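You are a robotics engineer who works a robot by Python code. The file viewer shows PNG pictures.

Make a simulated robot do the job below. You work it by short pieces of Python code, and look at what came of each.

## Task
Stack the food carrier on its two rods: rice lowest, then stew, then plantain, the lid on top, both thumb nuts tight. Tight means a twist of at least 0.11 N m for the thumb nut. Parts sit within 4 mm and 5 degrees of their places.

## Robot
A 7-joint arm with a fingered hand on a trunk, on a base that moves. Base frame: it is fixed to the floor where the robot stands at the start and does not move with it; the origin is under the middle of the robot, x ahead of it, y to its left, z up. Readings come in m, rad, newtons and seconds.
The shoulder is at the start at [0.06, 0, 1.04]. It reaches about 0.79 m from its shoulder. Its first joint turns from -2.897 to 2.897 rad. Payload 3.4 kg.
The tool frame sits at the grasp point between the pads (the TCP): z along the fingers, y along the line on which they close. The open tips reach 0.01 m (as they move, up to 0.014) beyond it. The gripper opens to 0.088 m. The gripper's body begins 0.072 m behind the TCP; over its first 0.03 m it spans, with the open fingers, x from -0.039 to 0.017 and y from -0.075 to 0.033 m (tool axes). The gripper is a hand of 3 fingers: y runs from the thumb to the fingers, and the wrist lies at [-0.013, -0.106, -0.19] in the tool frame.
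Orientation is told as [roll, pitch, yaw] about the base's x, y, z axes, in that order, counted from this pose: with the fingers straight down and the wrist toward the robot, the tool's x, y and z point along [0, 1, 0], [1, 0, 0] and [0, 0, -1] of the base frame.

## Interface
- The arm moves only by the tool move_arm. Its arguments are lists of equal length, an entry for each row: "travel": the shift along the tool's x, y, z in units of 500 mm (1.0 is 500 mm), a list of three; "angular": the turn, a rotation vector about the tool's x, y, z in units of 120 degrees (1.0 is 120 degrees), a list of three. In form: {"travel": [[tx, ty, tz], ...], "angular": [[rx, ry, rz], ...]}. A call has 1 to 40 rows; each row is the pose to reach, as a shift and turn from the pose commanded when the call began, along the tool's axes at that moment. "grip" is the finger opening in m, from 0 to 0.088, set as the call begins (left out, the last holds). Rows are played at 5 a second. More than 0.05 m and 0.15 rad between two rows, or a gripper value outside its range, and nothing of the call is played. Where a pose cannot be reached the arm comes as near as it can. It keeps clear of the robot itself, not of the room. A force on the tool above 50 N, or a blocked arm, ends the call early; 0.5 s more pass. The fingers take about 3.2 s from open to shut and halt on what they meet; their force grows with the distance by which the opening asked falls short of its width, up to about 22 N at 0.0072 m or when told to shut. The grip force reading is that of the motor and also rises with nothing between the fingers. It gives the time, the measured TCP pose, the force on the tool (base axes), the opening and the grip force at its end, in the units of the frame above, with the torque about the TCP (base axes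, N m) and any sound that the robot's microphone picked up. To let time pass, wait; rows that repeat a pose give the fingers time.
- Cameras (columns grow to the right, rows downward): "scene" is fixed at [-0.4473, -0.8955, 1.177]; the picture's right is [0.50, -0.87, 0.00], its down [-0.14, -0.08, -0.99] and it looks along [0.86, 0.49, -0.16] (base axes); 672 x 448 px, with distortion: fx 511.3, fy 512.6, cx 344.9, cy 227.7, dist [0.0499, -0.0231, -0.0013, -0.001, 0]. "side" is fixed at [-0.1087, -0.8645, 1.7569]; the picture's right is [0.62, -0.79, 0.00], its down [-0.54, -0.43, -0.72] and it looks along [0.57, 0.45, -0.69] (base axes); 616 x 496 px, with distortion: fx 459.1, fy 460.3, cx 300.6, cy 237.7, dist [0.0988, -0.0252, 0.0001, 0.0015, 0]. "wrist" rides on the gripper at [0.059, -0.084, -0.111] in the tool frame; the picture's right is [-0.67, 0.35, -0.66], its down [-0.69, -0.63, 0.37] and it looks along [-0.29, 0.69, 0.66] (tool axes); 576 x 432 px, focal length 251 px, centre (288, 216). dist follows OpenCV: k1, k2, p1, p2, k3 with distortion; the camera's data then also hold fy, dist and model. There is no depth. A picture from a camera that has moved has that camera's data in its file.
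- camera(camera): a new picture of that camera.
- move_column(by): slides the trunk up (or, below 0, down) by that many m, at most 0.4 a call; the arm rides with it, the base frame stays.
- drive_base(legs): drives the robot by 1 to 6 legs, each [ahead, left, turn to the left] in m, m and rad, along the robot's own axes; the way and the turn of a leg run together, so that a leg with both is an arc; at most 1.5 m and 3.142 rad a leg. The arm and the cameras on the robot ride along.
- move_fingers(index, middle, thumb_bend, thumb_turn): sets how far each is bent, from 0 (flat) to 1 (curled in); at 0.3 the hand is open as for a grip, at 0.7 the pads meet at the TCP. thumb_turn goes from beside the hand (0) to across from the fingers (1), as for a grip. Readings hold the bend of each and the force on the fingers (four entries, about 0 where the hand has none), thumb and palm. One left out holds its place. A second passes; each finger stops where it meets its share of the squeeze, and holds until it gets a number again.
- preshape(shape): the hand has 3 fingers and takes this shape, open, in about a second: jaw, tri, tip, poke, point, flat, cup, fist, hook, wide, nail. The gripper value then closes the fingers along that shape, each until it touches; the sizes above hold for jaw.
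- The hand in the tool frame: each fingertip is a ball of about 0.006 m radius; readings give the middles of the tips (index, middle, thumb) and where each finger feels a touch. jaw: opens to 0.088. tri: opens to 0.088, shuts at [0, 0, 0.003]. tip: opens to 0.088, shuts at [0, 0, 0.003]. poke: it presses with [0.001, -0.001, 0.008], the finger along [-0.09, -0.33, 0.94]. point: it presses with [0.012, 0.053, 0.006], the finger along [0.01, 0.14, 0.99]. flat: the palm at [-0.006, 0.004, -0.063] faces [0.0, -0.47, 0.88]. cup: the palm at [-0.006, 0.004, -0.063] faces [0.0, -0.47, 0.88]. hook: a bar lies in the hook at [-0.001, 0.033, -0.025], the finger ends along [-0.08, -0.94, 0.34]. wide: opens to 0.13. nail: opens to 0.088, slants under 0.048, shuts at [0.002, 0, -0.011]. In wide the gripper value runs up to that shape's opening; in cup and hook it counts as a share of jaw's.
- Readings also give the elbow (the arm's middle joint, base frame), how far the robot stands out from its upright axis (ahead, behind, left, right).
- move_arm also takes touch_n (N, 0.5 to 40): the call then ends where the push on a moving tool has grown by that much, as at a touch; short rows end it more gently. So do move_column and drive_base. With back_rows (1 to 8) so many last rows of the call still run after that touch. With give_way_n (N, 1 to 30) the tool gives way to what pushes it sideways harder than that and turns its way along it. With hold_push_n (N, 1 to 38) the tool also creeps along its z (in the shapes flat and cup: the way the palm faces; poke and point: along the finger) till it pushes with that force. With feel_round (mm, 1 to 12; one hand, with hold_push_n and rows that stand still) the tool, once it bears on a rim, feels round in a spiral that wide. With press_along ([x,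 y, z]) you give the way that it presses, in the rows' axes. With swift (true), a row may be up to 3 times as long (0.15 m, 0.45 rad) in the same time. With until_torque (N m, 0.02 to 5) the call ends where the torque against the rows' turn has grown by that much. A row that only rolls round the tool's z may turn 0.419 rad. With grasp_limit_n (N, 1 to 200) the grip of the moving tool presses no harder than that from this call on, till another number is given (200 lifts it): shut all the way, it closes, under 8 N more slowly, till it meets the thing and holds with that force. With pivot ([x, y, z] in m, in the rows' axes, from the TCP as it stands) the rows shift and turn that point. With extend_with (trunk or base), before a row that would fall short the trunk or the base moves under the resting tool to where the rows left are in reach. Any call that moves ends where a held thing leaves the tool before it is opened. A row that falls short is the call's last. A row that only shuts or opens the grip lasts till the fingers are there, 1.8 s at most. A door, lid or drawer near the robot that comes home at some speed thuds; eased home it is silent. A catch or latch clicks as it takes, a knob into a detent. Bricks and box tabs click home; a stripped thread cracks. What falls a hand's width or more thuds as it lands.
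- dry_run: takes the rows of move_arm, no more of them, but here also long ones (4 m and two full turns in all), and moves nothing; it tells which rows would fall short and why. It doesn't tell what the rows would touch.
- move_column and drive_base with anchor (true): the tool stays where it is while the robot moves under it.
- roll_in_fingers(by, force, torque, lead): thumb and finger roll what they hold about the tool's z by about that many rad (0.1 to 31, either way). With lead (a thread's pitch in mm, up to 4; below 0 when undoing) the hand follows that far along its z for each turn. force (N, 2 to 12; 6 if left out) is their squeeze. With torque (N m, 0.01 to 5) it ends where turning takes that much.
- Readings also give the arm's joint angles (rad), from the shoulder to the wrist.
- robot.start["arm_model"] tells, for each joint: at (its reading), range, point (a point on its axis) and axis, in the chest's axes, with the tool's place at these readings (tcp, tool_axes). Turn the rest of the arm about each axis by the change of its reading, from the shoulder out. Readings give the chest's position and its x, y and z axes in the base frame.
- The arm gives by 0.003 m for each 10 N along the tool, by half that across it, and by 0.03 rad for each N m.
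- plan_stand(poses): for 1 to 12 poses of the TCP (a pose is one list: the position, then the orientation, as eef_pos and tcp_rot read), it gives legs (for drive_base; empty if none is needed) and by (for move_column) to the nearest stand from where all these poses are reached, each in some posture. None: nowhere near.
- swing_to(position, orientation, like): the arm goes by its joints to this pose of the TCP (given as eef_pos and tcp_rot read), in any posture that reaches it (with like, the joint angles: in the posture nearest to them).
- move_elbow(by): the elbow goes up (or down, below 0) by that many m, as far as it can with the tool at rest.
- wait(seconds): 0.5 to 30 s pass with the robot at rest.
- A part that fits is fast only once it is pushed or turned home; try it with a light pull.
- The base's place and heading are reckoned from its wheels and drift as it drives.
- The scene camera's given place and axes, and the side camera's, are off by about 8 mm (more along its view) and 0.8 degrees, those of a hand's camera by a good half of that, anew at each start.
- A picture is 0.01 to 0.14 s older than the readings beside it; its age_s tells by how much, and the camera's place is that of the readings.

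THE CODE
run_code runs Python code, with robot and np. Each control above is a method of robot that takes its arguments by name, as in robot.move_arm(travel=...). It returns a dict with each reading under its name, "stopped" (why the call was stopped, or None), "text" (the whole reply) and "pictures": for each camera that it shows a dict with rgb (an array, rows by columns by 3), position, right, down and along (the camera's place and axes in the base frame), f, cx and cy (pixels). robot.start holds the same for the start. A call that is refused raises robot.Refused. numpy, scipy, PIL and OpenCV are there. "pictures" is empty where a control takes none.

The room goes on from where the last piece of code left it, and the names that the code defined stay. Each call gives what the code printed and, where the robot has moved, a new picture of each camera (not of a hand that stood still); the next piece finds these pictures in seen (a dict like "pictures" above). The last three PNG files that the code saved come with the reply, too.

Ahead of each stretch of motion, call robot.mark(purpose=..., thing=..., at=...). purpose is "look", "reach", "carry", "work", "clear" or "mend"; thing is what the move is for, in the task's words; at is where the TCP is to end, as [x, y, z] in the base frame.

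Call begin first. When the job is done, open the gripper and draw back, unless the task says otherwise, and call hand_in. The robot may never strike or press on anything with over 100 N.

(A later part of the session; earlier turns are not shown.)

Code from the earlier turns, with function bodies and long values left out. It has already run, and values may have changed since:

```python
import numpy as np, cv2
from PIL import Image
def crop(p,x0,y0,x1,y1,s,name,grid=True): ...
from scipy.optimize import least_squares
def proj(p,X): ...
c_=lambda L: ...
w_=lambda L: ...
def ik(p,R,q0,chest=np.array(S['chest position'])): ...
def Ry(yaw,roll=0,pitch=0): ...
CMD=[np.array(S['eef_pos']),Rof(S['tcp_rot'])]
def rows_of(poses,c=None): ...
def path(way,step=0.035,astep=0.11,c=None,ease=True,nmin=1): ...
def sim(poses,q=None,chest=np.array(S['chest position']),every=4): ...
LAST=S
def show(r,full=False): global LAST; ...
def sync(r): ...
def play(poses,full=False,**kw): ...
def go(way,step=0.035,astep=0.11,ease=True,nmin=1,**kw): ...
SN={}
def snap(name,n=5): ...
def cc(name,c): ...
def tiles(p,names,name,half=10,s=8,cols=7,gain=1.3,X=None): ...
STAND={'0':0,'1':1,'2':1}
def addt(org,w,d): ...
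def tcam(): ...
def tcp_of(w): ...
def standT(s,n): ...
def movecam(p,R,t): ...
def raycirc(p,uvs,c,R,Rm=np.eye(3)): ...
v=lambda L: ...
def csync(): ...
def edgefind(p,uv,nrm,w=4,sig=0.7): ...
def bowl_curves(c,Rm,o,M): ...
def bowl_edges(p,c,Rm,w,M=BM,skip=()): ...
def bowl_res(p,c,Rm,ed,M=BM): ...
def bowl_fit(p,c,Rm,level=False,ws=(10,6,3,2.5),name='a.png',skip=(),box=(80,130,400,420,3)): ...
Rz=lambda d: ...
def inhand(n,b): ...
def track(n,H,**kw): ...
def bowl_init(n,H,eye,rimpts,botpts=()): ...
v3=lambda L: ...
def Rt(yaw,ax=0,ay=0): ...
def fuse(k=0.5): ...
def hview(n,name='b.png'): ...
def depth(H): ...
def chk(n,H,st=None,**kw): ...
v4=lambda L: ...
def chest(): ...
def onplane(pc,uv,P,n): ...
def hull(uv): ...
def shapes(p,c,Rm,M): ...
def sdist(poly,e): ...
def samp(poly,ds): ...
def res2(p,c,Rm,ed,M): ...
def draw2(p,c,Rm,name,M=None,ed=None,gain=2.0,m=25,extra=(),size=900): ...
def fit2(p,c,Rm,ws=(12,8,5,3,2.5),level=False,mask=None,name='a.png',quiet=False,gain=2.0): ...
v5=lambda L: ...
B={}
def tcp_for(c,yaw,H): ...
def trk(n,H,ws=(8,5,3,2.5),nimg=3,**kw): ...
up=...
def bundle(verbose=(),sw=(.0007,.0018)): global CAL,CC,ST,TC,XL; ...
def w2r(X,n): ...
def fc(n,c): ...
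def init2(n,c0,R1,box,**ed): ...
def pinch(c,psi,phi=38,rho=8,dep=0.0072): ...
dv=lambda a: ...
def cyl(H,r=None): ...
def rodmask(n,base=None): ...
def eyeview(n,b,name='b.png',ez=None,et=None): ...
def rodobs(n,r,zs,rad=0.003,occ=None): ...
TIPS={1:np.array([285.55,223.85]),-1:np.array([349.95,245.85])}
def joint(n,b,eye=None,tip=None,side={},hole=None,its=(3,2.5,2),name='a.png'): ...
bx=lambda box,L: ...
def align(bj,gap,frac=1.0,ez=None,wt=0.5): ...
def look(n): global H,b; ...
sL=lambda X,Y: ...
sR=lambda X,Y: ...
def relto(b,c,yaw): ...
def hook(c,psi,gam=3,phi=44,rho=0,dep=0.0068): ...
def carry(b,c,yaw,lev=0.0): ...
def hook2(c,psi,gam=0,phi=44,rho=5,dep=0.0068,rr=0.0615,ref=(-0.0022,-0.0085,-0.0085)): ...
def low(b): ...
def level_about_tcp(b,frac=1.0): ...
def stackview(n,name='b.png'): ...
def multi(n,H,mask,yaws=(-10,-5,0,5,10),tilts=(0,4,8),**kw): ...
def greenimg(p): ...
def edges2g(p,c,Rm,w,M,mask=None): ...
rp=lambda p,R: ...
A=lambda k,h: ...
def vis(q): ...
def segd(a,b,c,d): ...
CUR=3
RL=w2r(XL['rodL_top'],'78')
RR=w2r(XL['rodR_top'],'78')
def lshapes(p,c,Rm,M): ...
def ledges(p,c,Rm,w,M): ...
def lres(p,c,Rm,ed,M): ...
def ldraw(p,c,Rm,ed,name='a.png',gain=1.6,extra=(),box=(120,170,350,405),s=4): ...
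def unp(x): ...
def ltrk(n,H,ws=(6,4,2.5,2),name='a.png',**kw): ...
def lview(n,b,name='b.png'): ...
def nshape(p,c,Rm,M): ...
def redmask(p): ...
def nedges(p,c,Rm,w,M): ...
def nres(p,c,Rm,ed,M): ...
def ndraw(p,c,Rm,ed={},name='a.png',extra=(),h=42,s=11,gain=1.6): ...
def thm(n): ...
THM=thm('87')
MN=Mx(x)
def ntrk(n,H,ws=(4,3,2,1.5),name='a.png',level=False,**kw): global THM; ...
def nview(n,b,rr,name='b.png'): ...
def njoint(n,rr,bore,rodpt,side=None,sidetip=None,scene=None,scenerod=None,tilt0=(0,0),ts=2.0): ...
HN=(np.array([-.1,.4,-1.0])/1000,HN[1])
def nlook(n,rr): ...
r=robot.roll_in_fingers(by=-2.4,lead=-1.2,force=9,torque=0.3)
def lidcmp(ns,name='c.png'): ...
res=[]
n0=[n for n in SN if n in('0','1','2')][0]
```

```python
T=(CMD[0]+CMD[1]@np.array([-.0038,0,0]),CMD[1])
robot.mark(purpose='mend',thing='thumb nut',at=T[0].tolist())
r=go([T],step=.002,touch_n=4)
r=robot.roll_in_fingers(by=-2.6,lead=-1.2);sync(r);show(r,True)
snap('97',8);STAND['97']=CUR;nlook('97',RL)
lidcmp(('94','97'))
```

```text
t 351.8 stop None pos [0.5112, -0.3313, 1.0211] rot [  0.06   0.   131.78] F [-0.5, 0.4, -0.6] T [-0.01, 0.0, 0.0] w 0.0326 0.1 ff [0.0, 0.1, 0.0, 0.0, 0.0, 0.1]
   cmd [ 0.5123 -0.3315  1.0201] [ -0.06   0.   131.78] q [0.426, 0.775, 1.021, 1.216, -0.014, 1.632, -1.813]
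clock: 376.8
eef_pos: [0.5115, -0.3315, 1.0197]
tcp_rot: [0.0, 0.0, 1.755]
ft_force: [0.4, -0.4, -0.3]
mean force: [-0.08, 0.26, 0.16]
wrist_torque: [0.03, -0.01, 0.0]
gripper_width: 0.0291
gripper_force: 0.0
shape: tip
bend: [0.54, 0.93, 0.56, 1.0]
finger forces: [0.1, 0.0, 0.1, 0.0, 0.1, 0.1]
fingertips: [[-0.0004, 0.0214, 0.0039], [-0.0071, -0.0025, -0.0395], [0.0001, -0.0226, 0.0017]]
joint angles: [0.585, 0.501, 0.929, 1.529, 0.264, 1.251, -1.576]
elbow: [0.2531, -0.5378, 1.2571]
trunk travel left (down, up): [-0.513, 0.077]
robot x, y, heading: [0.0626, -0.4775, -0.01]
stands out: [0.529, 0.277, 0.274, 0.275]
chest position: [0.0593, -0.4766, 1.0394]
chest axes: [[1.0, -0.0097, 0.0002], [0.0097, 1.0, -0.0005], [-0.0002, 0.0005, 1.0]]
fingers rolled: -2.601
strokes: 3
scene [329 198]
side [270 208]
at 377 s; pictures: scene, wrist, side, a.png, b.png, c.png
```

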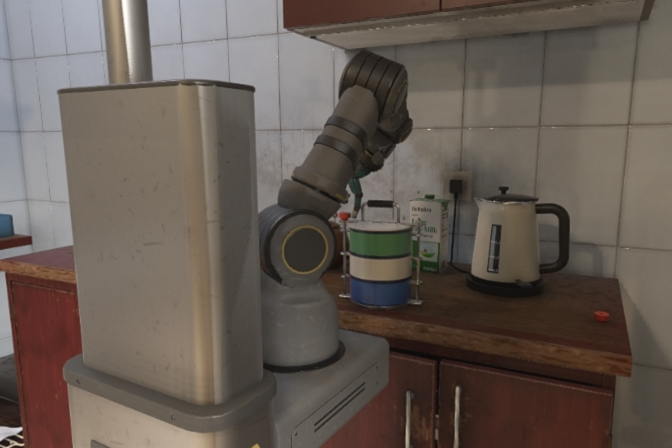

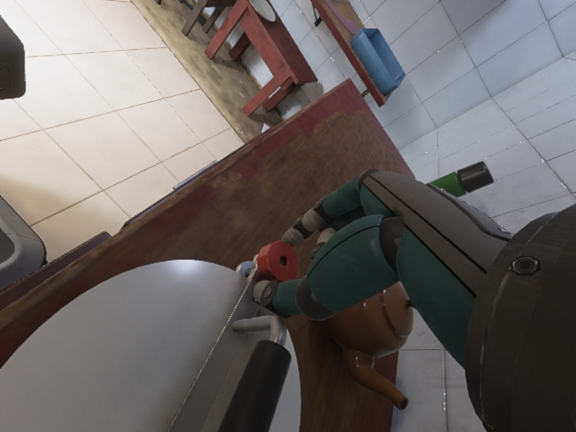

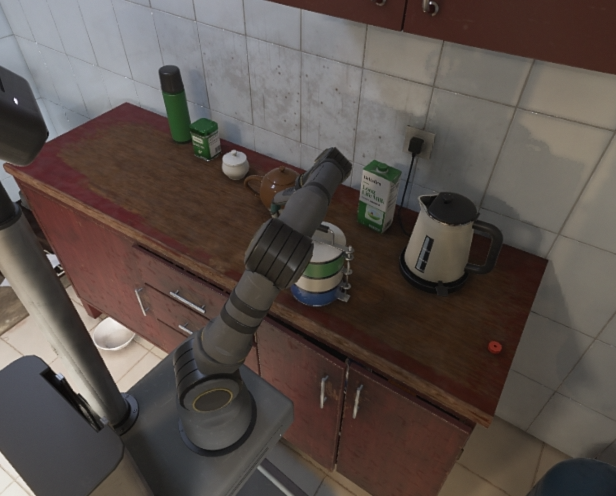

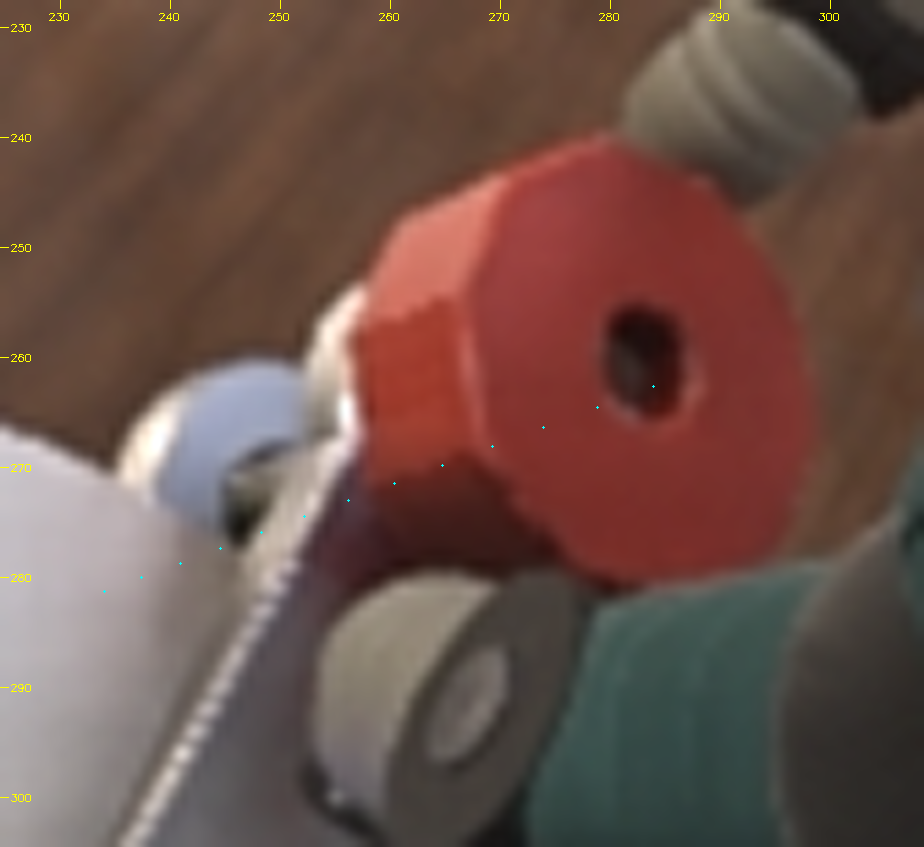

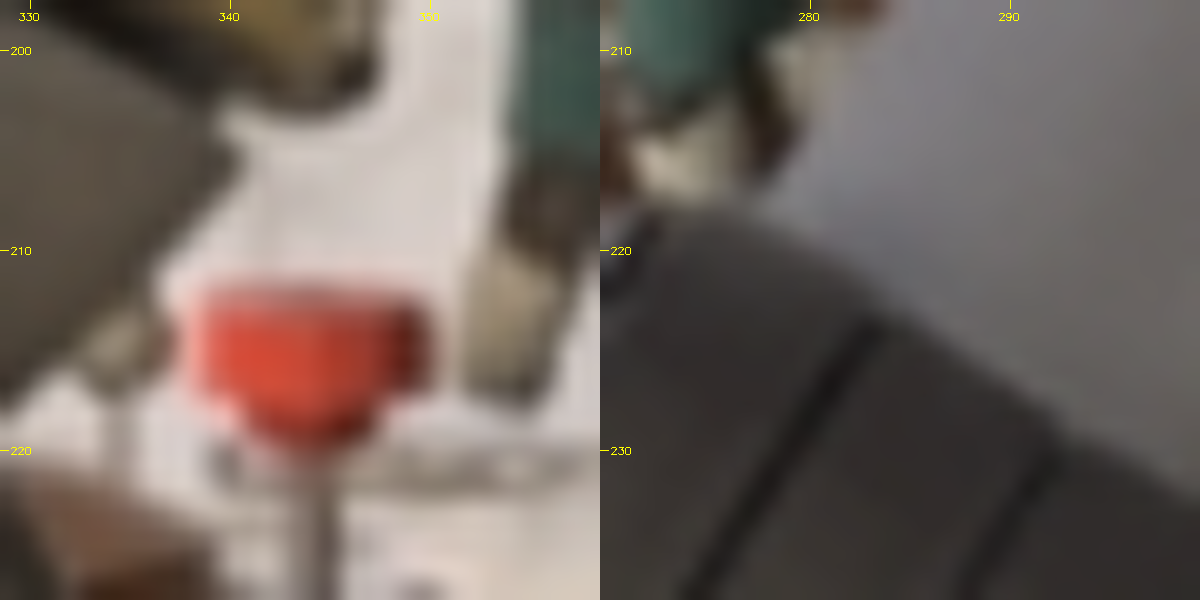

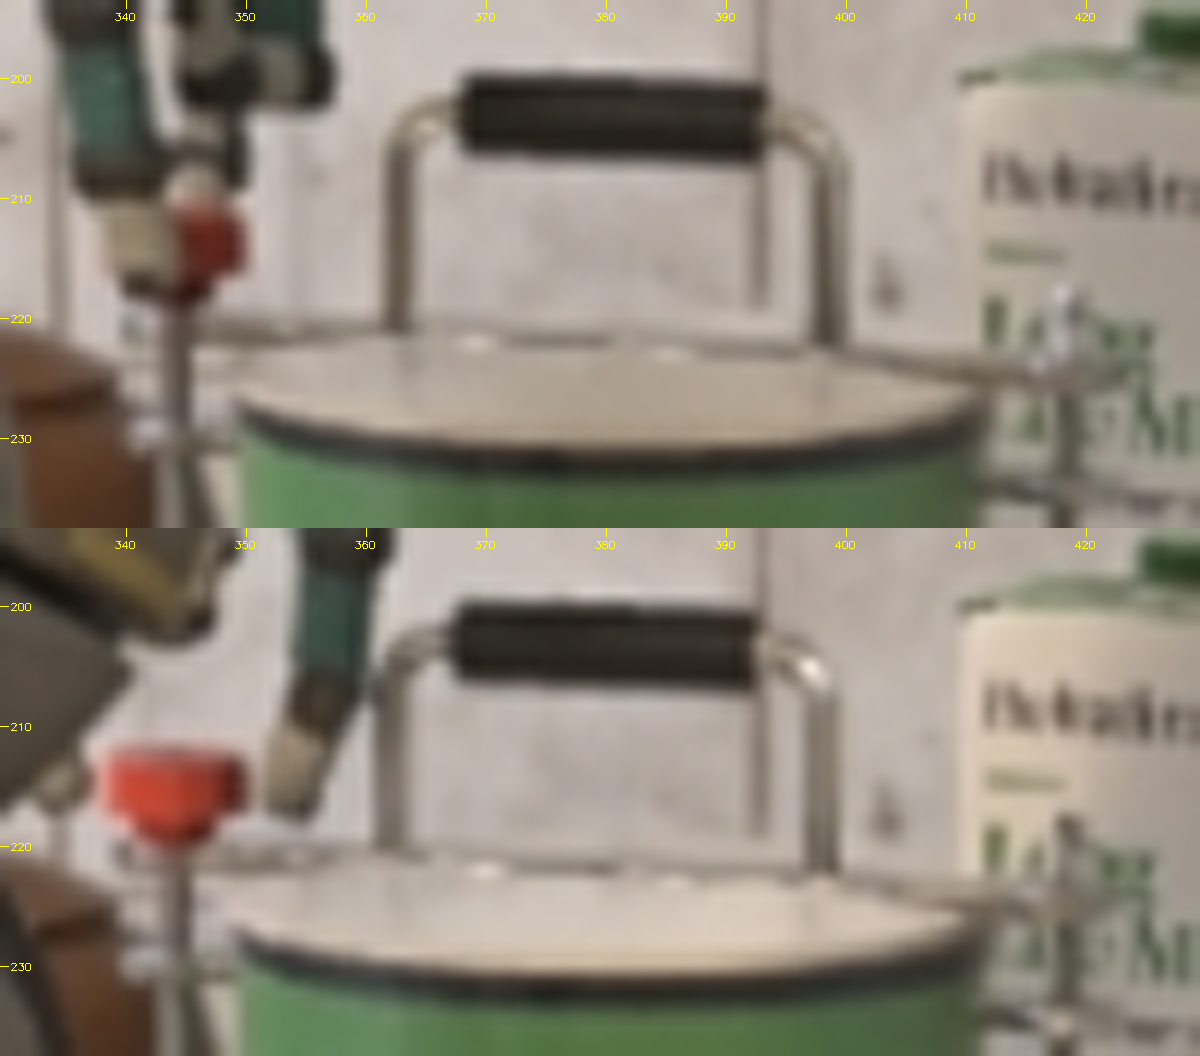

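```python
N2=w2r(XL['nut2'],'97');print(N2)
Tn=(np.r_[N2[:2],0.875],Rt(-25))
way=[(CMD[0]+[0,.0005,.02],CMD[1]),(CMD[0]+[0,-.002,.058],Rt(95)),([0.525,-0.42,1.09],Rt(55)),([0.56,-0.62,1.06],Rt(5)),([0.622,-0.82,0.94],Rt(-23)),Tn]
P=path(way,.033,.11);d=robot.dry_run(**rows_of(P+[up(Tn,-.031)]));print(len(P),d['text']);sim(P+[up(Tn,-.031)],chest=chest(),every=5)
assert d['text'].startswith('every row')
robot.mark(purpose='reach',thing='thumb nut',at=[float(N2[0]),float(N2[1]),0.844])
r=play(P[:4]);r=play(P[4:],grip=0.044)
snap('98',6);STAND['98']=CUR
def nflat(n,N):
    global THM
    THM=thm(n);w=cc(n,'wrist');best=None
    for ph in (0,10,20):
        x=np.r_[N[:2],np.radians(ph)];U=lambda x:(np.r_[x[:2],N[2]],Rz(np.degrees(x[2])))
        for wd in (5,3,2,1.5):
            ed=nedges(w,*U(x),wd,MN);s=least_squares(lambda x:nres(w,*U(x),ed,MN),x,x_scale=[.001,.001,.1],loss='cauchy',f_scale=wd/4);x=s.x
        print(x[:2],np.degrees(x[2]),s.cost,len(s.fun))
        if best is None or s.cost<best[0]: best=(s.cost,x,ed)
    ndraw(w,*U(best[1]),best[2]);return U(best[1])
bn=nflat('98',N2);print(inhand('98',bn)[0],tcp_of(SN['98']['wrist'])[0])
lidcmp(('85','98'))
```

```text
[ 0.6298 -0.8397  0.8464]
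28 every row is in reach
fingertips at the last pose, as now bent (base frame): [[0.65, -0.848, 0.841], [0.625, -0.844, 0.884], [0.611, -0.83, 0.842]]
0 [ 0.5115 -0.3311  1.0305] [ 0.6   0.48  0.93  1.52  0.28  1.27 -1.57] 0.0 elbow [ 0.25 -0.53  1.26]
5 [ 0.5158 -0.3643  1.0874] [ 0.77  0.2   0.9   1.6   0.47  1.21 -1.34] 0.0 elbow [ 0.19 -0.51  1.29]
10 [ 0.5304 -0.4542  1.0883] [ 0.93  0.01  0.77  1.74  0.58  1.06 -1.15] 0.0 elbow [ 0.16 -0.49  1.3 ]
15 [ 0.5526 -0.5845  1.0679] [ 1.02  0.08  0.64  1.74  0.42  0.84 -0.83] 0.0 elbow [ 0.16 -0.51  1.3 ]
20 [ 0.5903 -0.7273  1.0179] [ 0.94  0.43  0.44  1.47  0.13  0.69 -0.51] 0.0 elbow [ 0.21 -0.58  1.26]
25 [ 0.6269 -0.8329  0.9067] [ 0.8   0.86  0.23  1.11  0.    0.55 -0.29] 0.0 elbow [ 0.28 -0.63  1.18]
28 [ 0.6298 -0.8397  0.844 ] [ 0.8   1.    0.22  1.09 -0.    0.44 -0.3 ] 0.0 elbow [ 0.29 -0.64  1.15]
t 378.2 stop None pos [0.5133, -0.3406, 1.0821] rot [ 0.06 -0.29 87.95] F [-0.4, 0.1, 0.0] T [0.01, 0.02, 0.0] w 0.0292 0.1 ff [0.0, 0.0, 0.0, 0.1, 0.1, 0.0]
   cmd [ 0.5122 -0.3403  1.0822] [ 0.   0.  87.9] q [0.661, 0.337, 0.932, 1.496, 0.375, 1.288, -1.403]
t 384.2 stop None pos [0.6329, -0.8373, 0.8763] rot [  0.17   0.   -25.15] F [0.2, -0.6, -0.5] T [-0.04, -0.02, -0.05] w 0.0433 0.1 ff [0.0, 0.0, 0.0, 0.1, 0.0, 0.0]
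   cmd [ 0.6298 -0.8397  0.875 ] [  0.   0. -25.] q [0.785, 0.944, 0.222, 1.075, -0.016, 0.508, -0.271]
[ 0.6298 -0.8411] 3.261200998762899 2.118076096731765 72
[ 0.6298 -0.8411] 6.252174195499158 2.0496769170881697 73
[ 0.6298 -0.8411] 16.77062259131049 2.218385349969049 73
   box [209 235] 11
[-0.0024  0.0005  0.03  ] [ 0.6304 -0.8388  0.8764]
at 384 s; pictures: scene, wrist, side, a.png, c.png
```

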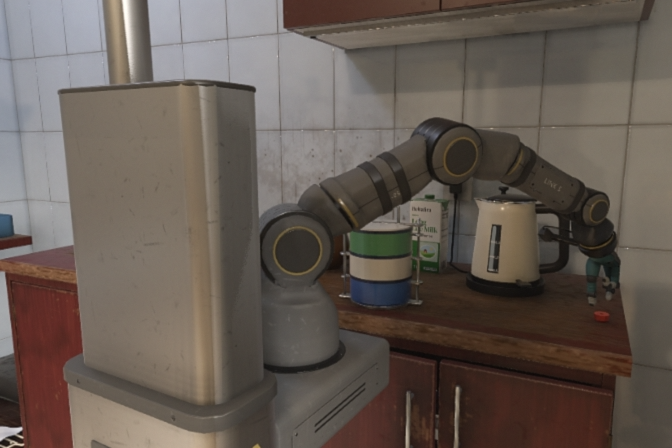

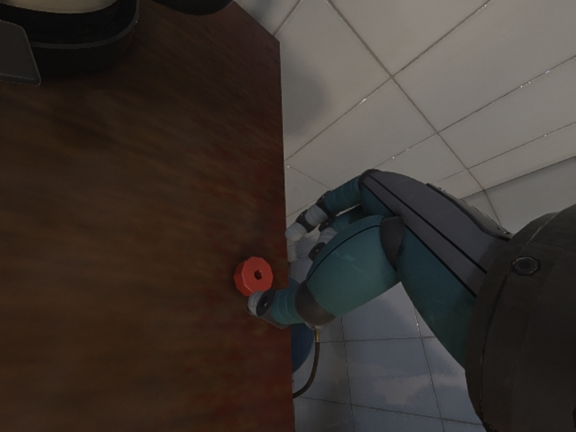

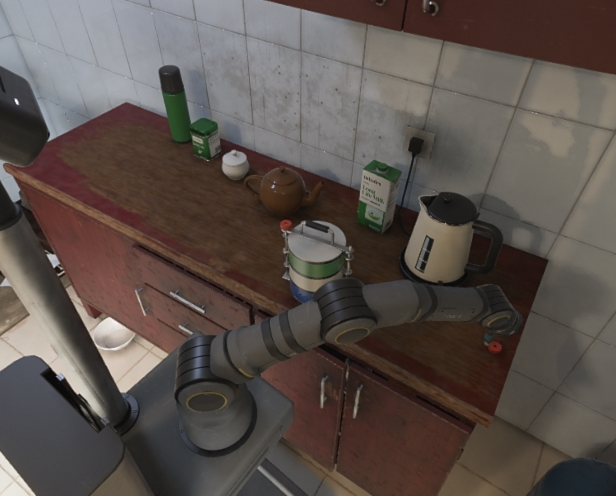

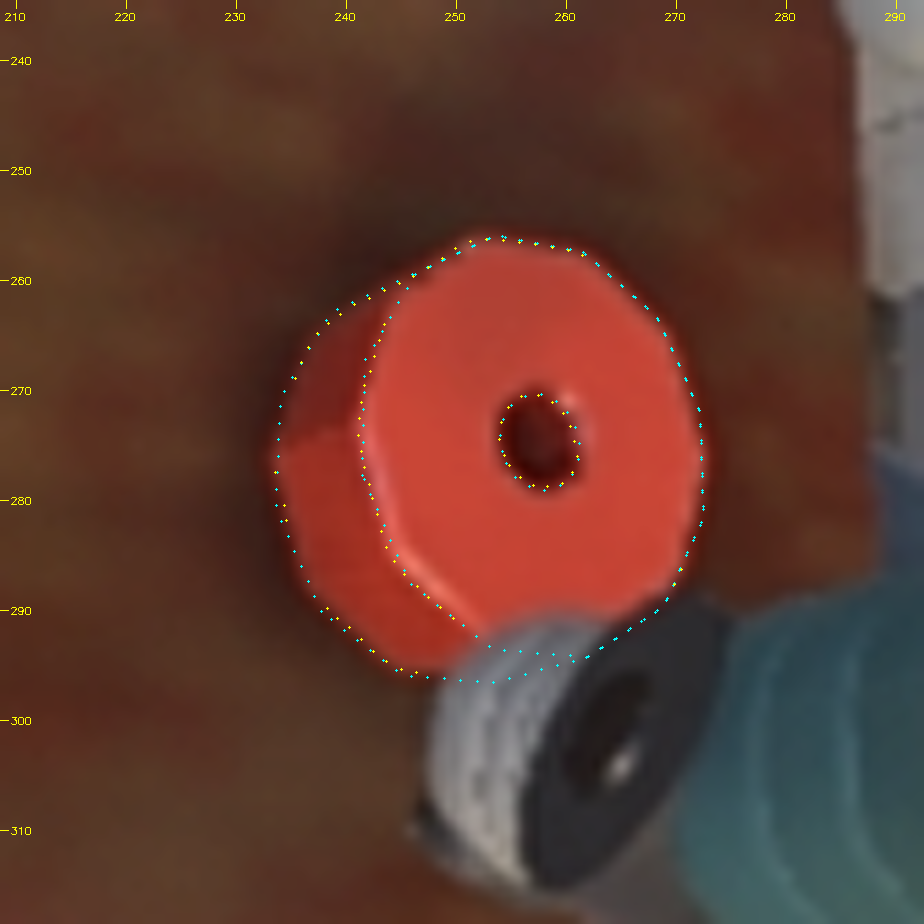

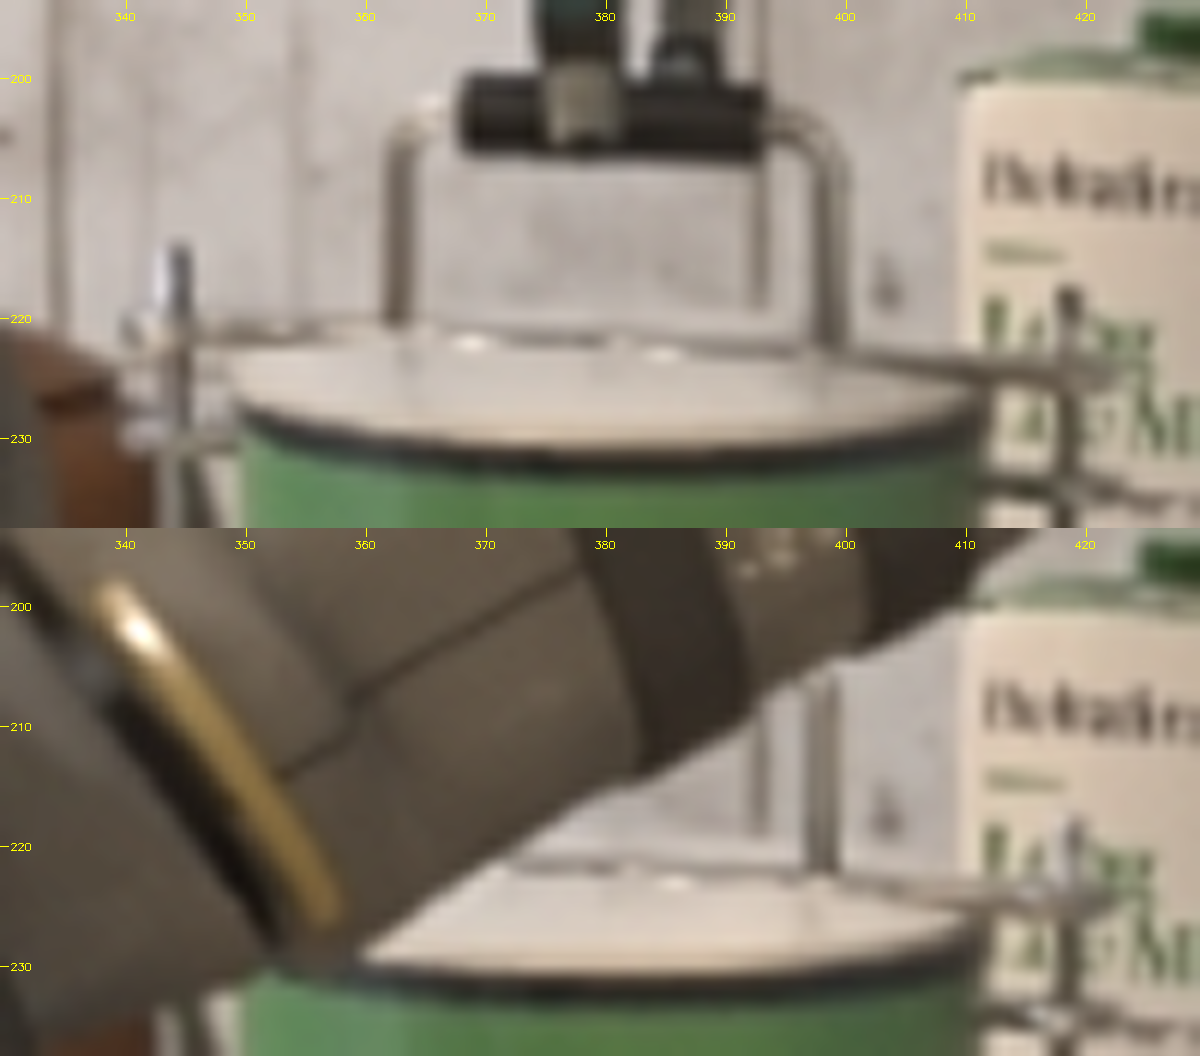

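```python
print(CMD)
print(bn)
show(LAST,True)
```

```text
[array([ 0.6298, -0.8397,  0.875 ]), array([[ 0.4226,  0.9063,  0.    ],
       [ 0.9063, -0.4226,  0.    ],
       [ 0.    ,  0.    , -1.    ]])]
(array([ 0.6298, -0.8411,  0.8464]), array([[ 0.9941, -0.1089,  0.    ],
       [ 0.1089,  0.9941,  0.    ],
       [ 0.    ,  0.    ,  1.    ]]))
clock: 384.2
eef_pos: [0.6329, -0.8373, 0.8763]
tcp_rot: [0.003, 0.0, -0.439]
ft_force: [0.2, -0.6, -0.5]
wrist_torque: [-0.04, -0.02, -0.05]
gripper_width: 0.0433
gripper_force: 0.1
shape: tip
bend: [0.5, 0.93, 0.52, 1.0]
finger forces: [0.0, 0.0, 0.0, 0.1, 0.0, 0.0]
fingertips: [[0.0002, 0.0273, 0.0037], [-0.0081, -0.0032, -0.0399], [0.0003, -0.029, 0.0019]]
joint angles: [0.785, 0.944, 0.222, 1.075, -0.016, 0.508, -0.271]
elbow: [0.2884, -0.6382, 1.1648]
joints allow a turn about the tool's z of: [1.222, -0.524]
trunk travel left (down, up): [-0.513, 0.077]
robot x, y, heading: [0.0626, -0.4775, -0.01]
stands out: [0.621, 0.277, 0.274, 0.392]
chest position: [0.0584, -0.4767, 1.0382]
chest axes: [[1.0, -0.0097, 0.0001], [0.0097, 1.0, 0.0001], [-0.0001, -0.0001, 1.0]]
at 384 s; pictures: none, as the robot has not moved
```

```python
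print(tcp_of(SN['98']['wrist']))
T=(CMD[0]+CMD[1]@[-.0022,.0005,.0315],Rt(-23))
robot.mark(purpose='reach',thing='thumb nut',at=T[0].tolist())
r=go([T],step=.008,grip=0.04)
b99,H99=ntrk('99',(np.array([-.0002,0,-.002]),CMD[1].T@bn[1]),level=True)
```

```text
(array([ 0.6304, -0.8388,  0.8764]), array([[ 0.4261,  0.9047,  0.0009],
       [ 0.9047, -0.4261,  0.002 ],
       [ 0.0022, -0.    , -1.    ]]))
t 385.9 stop None pos [0.6302, -0.8427, 0.8445] rot [  0.23   0.06 -22.98] F [0.0, 0.2, 1.2] T [0.02, 0.0, 0.01] w 0.0398 0.0 ff [0.1, 0.1, 0.1, 0.0, 0.0, 0.0]
   cmd [ 0.6293 -0.8419  0.8435] [  0.   0. -23.] q [0.817, 1.018, 0.26, 1.058, -0.014, 0.466, -0.346]
nut [ 0.6311 -0.842   0.8456] axis deg [-0.1 -0.1] yaw 9.4 med 0.11 113 top in tool [ 0.4  0.8 -0.3] mid [0.4 0.8 4.7] tips [[-0.1, 25.8, 3.1], [-0.6, -27.0, 3.1]]
   box [233 222] 11
at 386 s; pictures: scene, wrist, side, a.png
```

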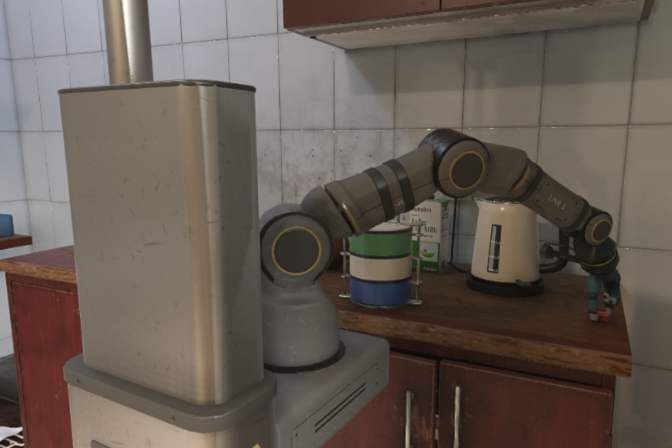

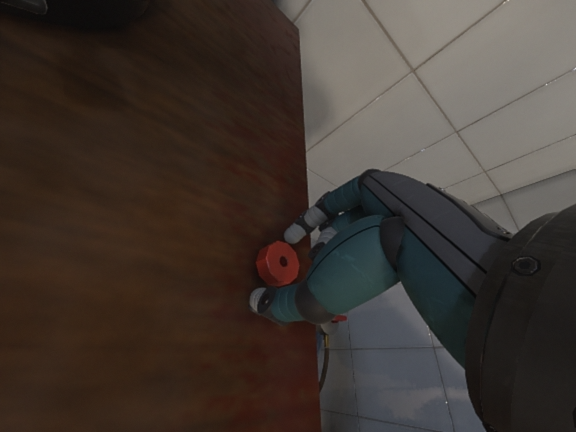

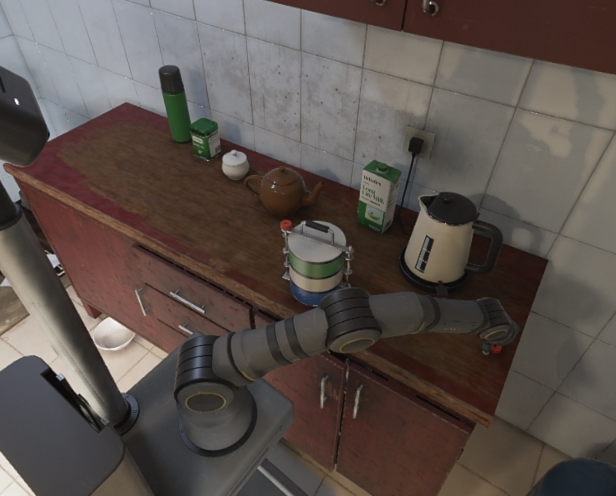

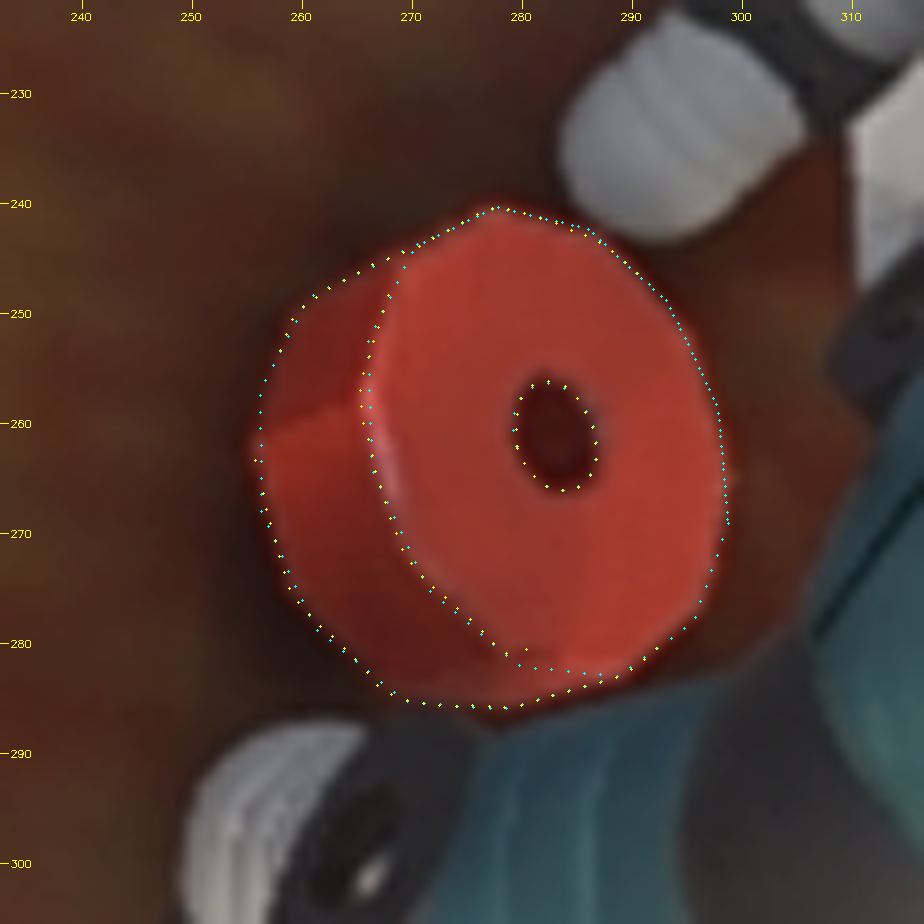

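```python
print(HN)
for k in [k for k in B if k in SN][-10:]:
    try:
        print(k,(inhand(k,B[k])[0]*1000).round(1),B[k][0],SN[k]['r']['gripper_width'],SN[k]['cmd'][0],tcp_of(SN[k]['wrist'])[0])
    except Exception as e: print(k,e)
```

```text
(array([-0.0001,  0.0004, -0.001 ]), array([[ 0.5322,  0.8465, -0.0125],
       [ 0.8466, -0.5323, -0.0018],
       [-0.0082, -0.0097, -0.9999]]))
80 [-1.  -0.9 41.7] [ 0.5648 -0.6745  0.8426] 0.0105 [ 0.5657 -0.6738  0.885 ] [ 0.5655 -0.6733  0.8842]
81 [ 0.2 -0.1 42. ] [ 0.5298 -0.4108  1.0423] 0.0097 [ 0.5302 -0.4109  1.0837] [ 0.5302 -0.4108  1.0842]
82 [ 0.6  0.3 41.9] [ 0.5304 -0.412   1.0273] 0.0098 [ 0.5313 -0.4111  1.0679] [ 0.532  -0.4118  1.0691]
83 [ 0.5  0.3 41.9] [ 0.5282 -0.4119  1.026 ] 0.0098 [ 0.5303 -0.4116  1.0663] [ 0.5297 -0.4115  1.0678]
84 [ 0.1  0.  41.7] [ 0.5283 -0.414   1.007 ] 0.0097 [ 0.5302 -0.4122  1.0486] [ 0.5301 -0.4132  1.0487]
86 [ 1.2  1.5 76.5] [ 0.5276 -0.4122  1.0082] 0.0349 [ 0.5302 -0.4122  1.0836] [ 0.5296 -0.412   1.0847]
88 [-0.  0. -1.] [ 0.5937 -0.2608  0.8454] 0.04 [ 0.594  -0.2627  0.8437] [ 0.5937 -0.2608  0.8444]
89 [-0.4  1.  -0.4] [ 0.5944 -0.2616  0.8447] 0.0218 [ 0.594  -0.2627  0.8437] [ 0.5936 -0.2608  0.8443]
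90 [ 1.  -1.4 -3.3] [ 0.5106 -0.3299  1.0511] 0.0233 [ 0.5133 -0.3309  1.046 ] [ 0.512  -0.3309  1.0478]
99 [ 0.4  0.8 -0.3] [ 0.6311 -0.842   0.8456] 0.0398 [ 0.6293 -0.8419  0.8435] [ 0.6302 -0.8421  0.8453]
at 386 s; pictures: none, as the robot has not moved
```

```python
T=(CMD[0]+CMD[1]@[.0003,.0005,.0005],CMD[1])
r=play([T],grip=0.0,grasp_limit_n=9)
b100,H100=ntrk('100',(np.array([0,0.0005,-.0007]),H99[1]))
```

```text
t 387.6 stop None pos [0.6307, -0.8405, 0.8438] rot [  0.23   0.06 -22.98] F [0.7, 0.4, 0.6] T [0.0, 0.01, 0.02] w 0.022 9.4 ff [8.0, 0.0, 0.0, 0.1, 8.0, 0.1]
   cmd [ 0.6299 -0.8418  0.843 ] [  0.   0. -23.] q [0.815, 1.021, 0.258, 1.054, -0.014, 0.468, -0.344]
nut [ 0.6313 -0.8414  0.845 ] axis deg [ 2.3 -0.9] yaw 18.8 med 0.1 74 top in tool [-0.1  0.4 -1.3] mid [-0.1  0.2  3.7] tips [[0.9, 15.7, 3.5], [0.4, -16.8, 1.1]]
   box [234 223] 11
at 388 s; pictures: scene, wrist, side, a.png
```

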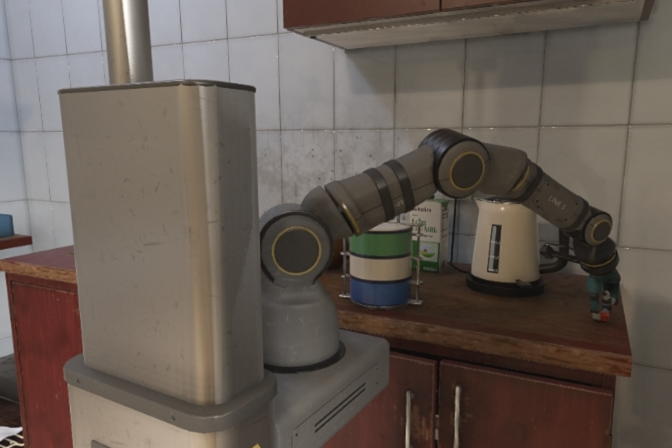

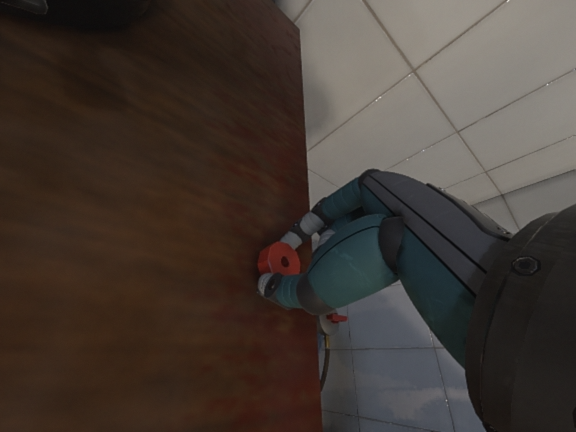

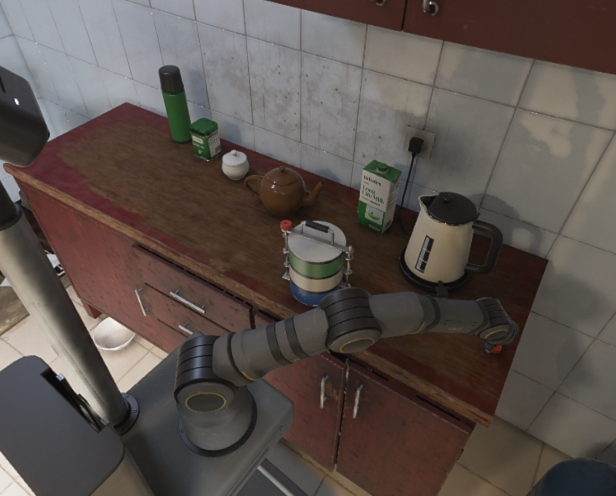

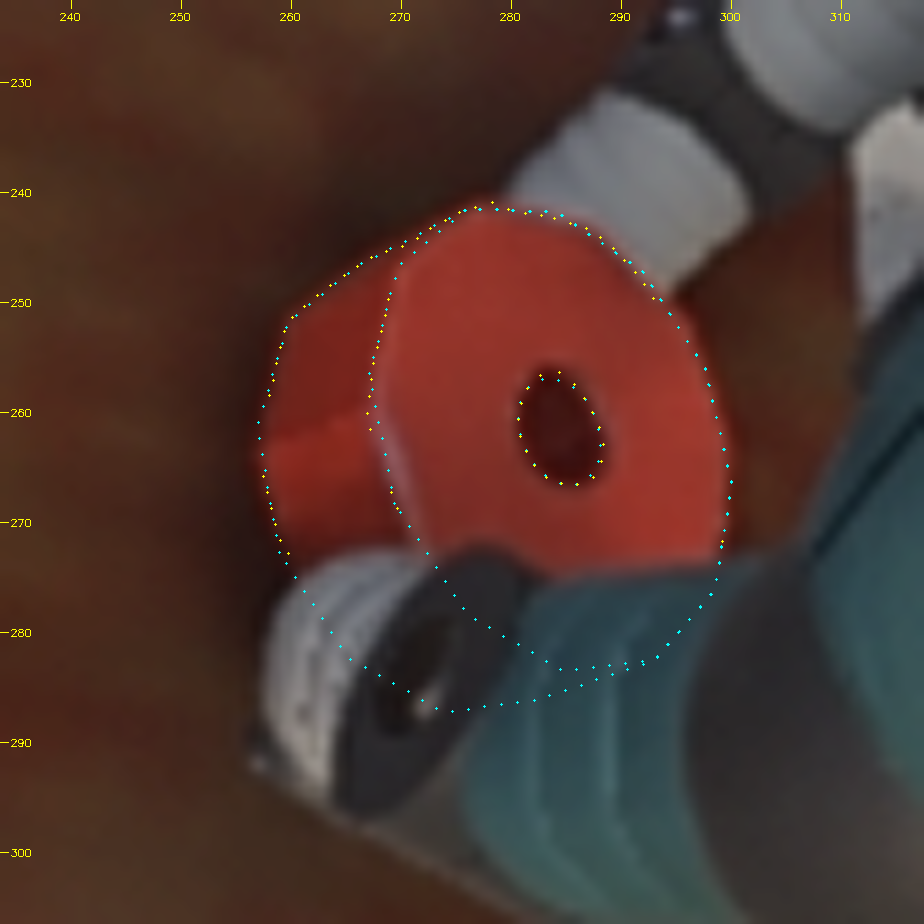

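```python
HN=H100
p0=CMD[0].copy()
way=[(p0+[0,0,.03],CMD[1]),(np.array([0.595,-0.745,0.99]),Rt(-15)),(np.array([0.555,-0.57,1.058]),Rt(-3)),(np.r_[RR[:2]+[.0005,-.005],1.056],Rt(0)),(np.r_[RR[:2],1.046],Rt(0))]
P=path(way,step=.028)
print(len(P));print(np.array([p[0] for p in P]).round(3))
d=robot.dry_run(**rows_of(P));print(d['text'])
print(sim(P,chest=chest()))
```

```text
19
[[ 0.63  -0.842  0.852]
 [ 0.63  -0.842  0.871]
 [ 0.628 -0.837  0.897]
 [ 0.623 -0.823  0.921]
 [ 0.616 -0.806  0.941]
 [ 0.609 -0.786  0.959]
 [ 0.601 -0.765  0.976]
 [ 0.595 -0.743  0.991]
 [ 0.588 -0.721  1.005]
 [ 0.582 -0.697  1.019]
 [ 0.576 -0.673  1.031]
 [ 0.57  -0.648  1.042]
 [ 0.565 -0.623  1.05 ]
 [ 0.559 -0.596  1.056]
 [ 0.555 -0.569  1.058]
 [ 0.551 -0.542  1.058]
 [ 0.548 -0.514  1.057]
 [ 0.546 -0.497  1.055]
 [ 0.545 -0.493  1.046]]
every row is in reach
fingertips at the last pose, as now bent (base frame): [[0.562, -0.492, 1.044], [0.543, -0.5, 1.092], [0.529, -0.493, 1.045]]
0 [ 0.6299 -0.8418  0.8522] [ 0.83  1.    0.26  1.06 -0.01  0.48 -0.34] 0.0 elbow [ 0.29 -0.65  1.15]
4 [ 0.6159 -0.8058  0.9412] [ 0.86  0.73  0.31  1.23  0.01  0.59 -0.37] 0.0 elbow [ 0.26 -0.62  1.21]
8 [ 0.5881 -0.7207  1.0054] [ 0.89  0.4   0.41  1.54  0.08  0.61 -0.38] 0.0 elbow [ 0.21 -0.57  1.27]
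12 [ 0.5646 -0.6228  1.0501] [ 0.87  0.12  0.5   1.75  0.18  0.67 -0.39] 0.0 elbow [ 0.17 -0.51  1.29]
16 [ 0.5478 -0.5144  1.0571] [ 0.78 -0.08  0.6   1.91  0.22  0.66 -0.28] 0.0 elbow [ 0.14 -0.47  1.3 ]
18 [ 0.5455 -0.4934  1.046 ] [ 0.76 -0.09  0.64  1.96  0.2   0.62 -0.23] 0.0 elbow [ 0.14 -0.47  1.3 ]
[ 0.7597 -0.0901  0.6382  1.96    0.203   0.6175 -0.2327]
at 388 s; pictures: scene, wrist, side
```

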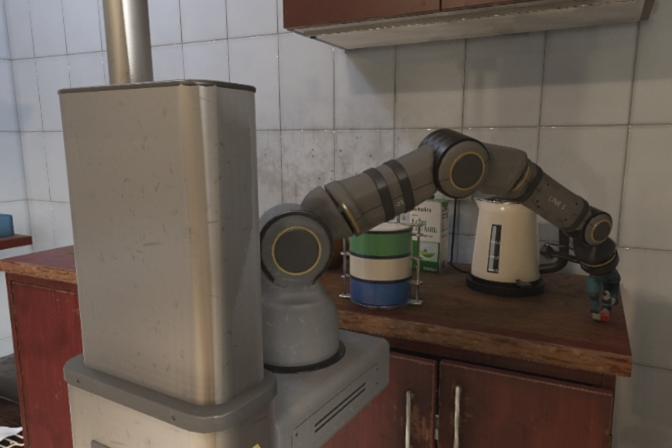

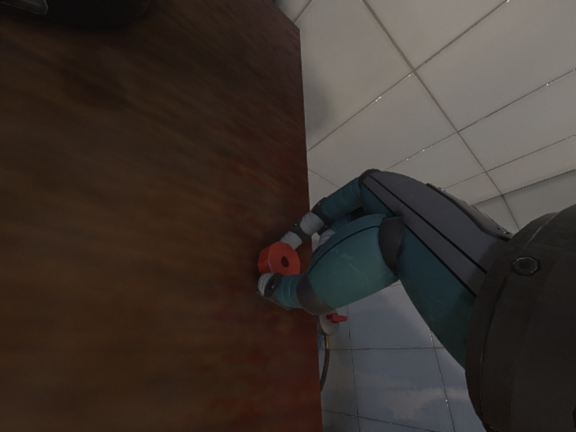

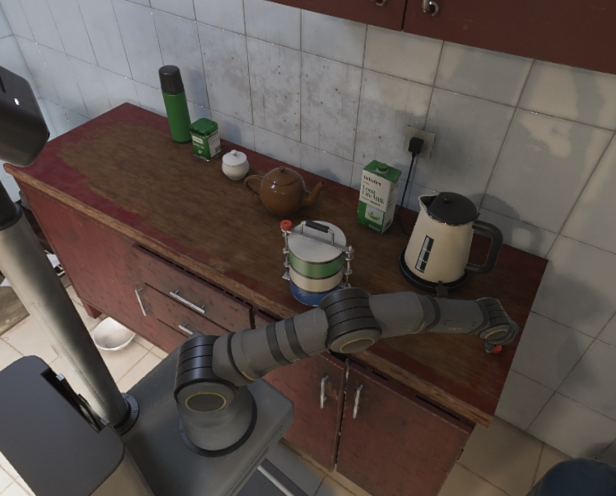

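```python
robot.mark(purpose='carry',thing='thumb nut',at=[float(RR[0]),float(RR[1]),1.046])
r=play(P)
snap('101',6);STAND['101']=CUR
print(tcp_of(SN['101']['wrist']))
nlook('101',RR)
b101,H101=ntrk('101',HN,name='c.png')
print(TIPS)
```

```text
t 392.6 stop None pos [0.5466, -0.4922, 1.0468] rot [ 0.46 -0.06 -0.29] F [0.3, -0.1, -0.5] T [-0.01, 0.01, 0.0] w 0.021 9.2 ff [8.0, 0.0, 0.0, 0.0, 8.0, 0.1]
   cmd [ 0.5455 -0.4934  1.046 ] [0. 0. 0.] q [0.703, -0.08, 0.595, 1.953, 0.195, 0.618, -0.222]
(array([ 0.5461, -0.4918,  1.0473]), array([[ 0.0036,  1.    ,  0.0041],
       [ 1.    , -0.0036,  0.0082],
       [ 0.0083,  0.0041, -1.    ]]))
scene [404 201]
side [335 230]
nut [ 0.5448 -0.4912  1.0509] axis deg [ 4.3 -4.8] yaw 46.9 med 0.2 95 top in tool [ 0.6 -1.3 -3.6] mid [ 1.  -1.7  1.4] tips [[-0.8, 15.7, 3.3], [0.4, -16.8, 1.1]]
   box [234 223] 11
{1: array([285.55, 223.85]), -1: array([349.95, 245.85])}
at 393 s; pictures: scene, wrist, side, a.png, b.png, c.png
```

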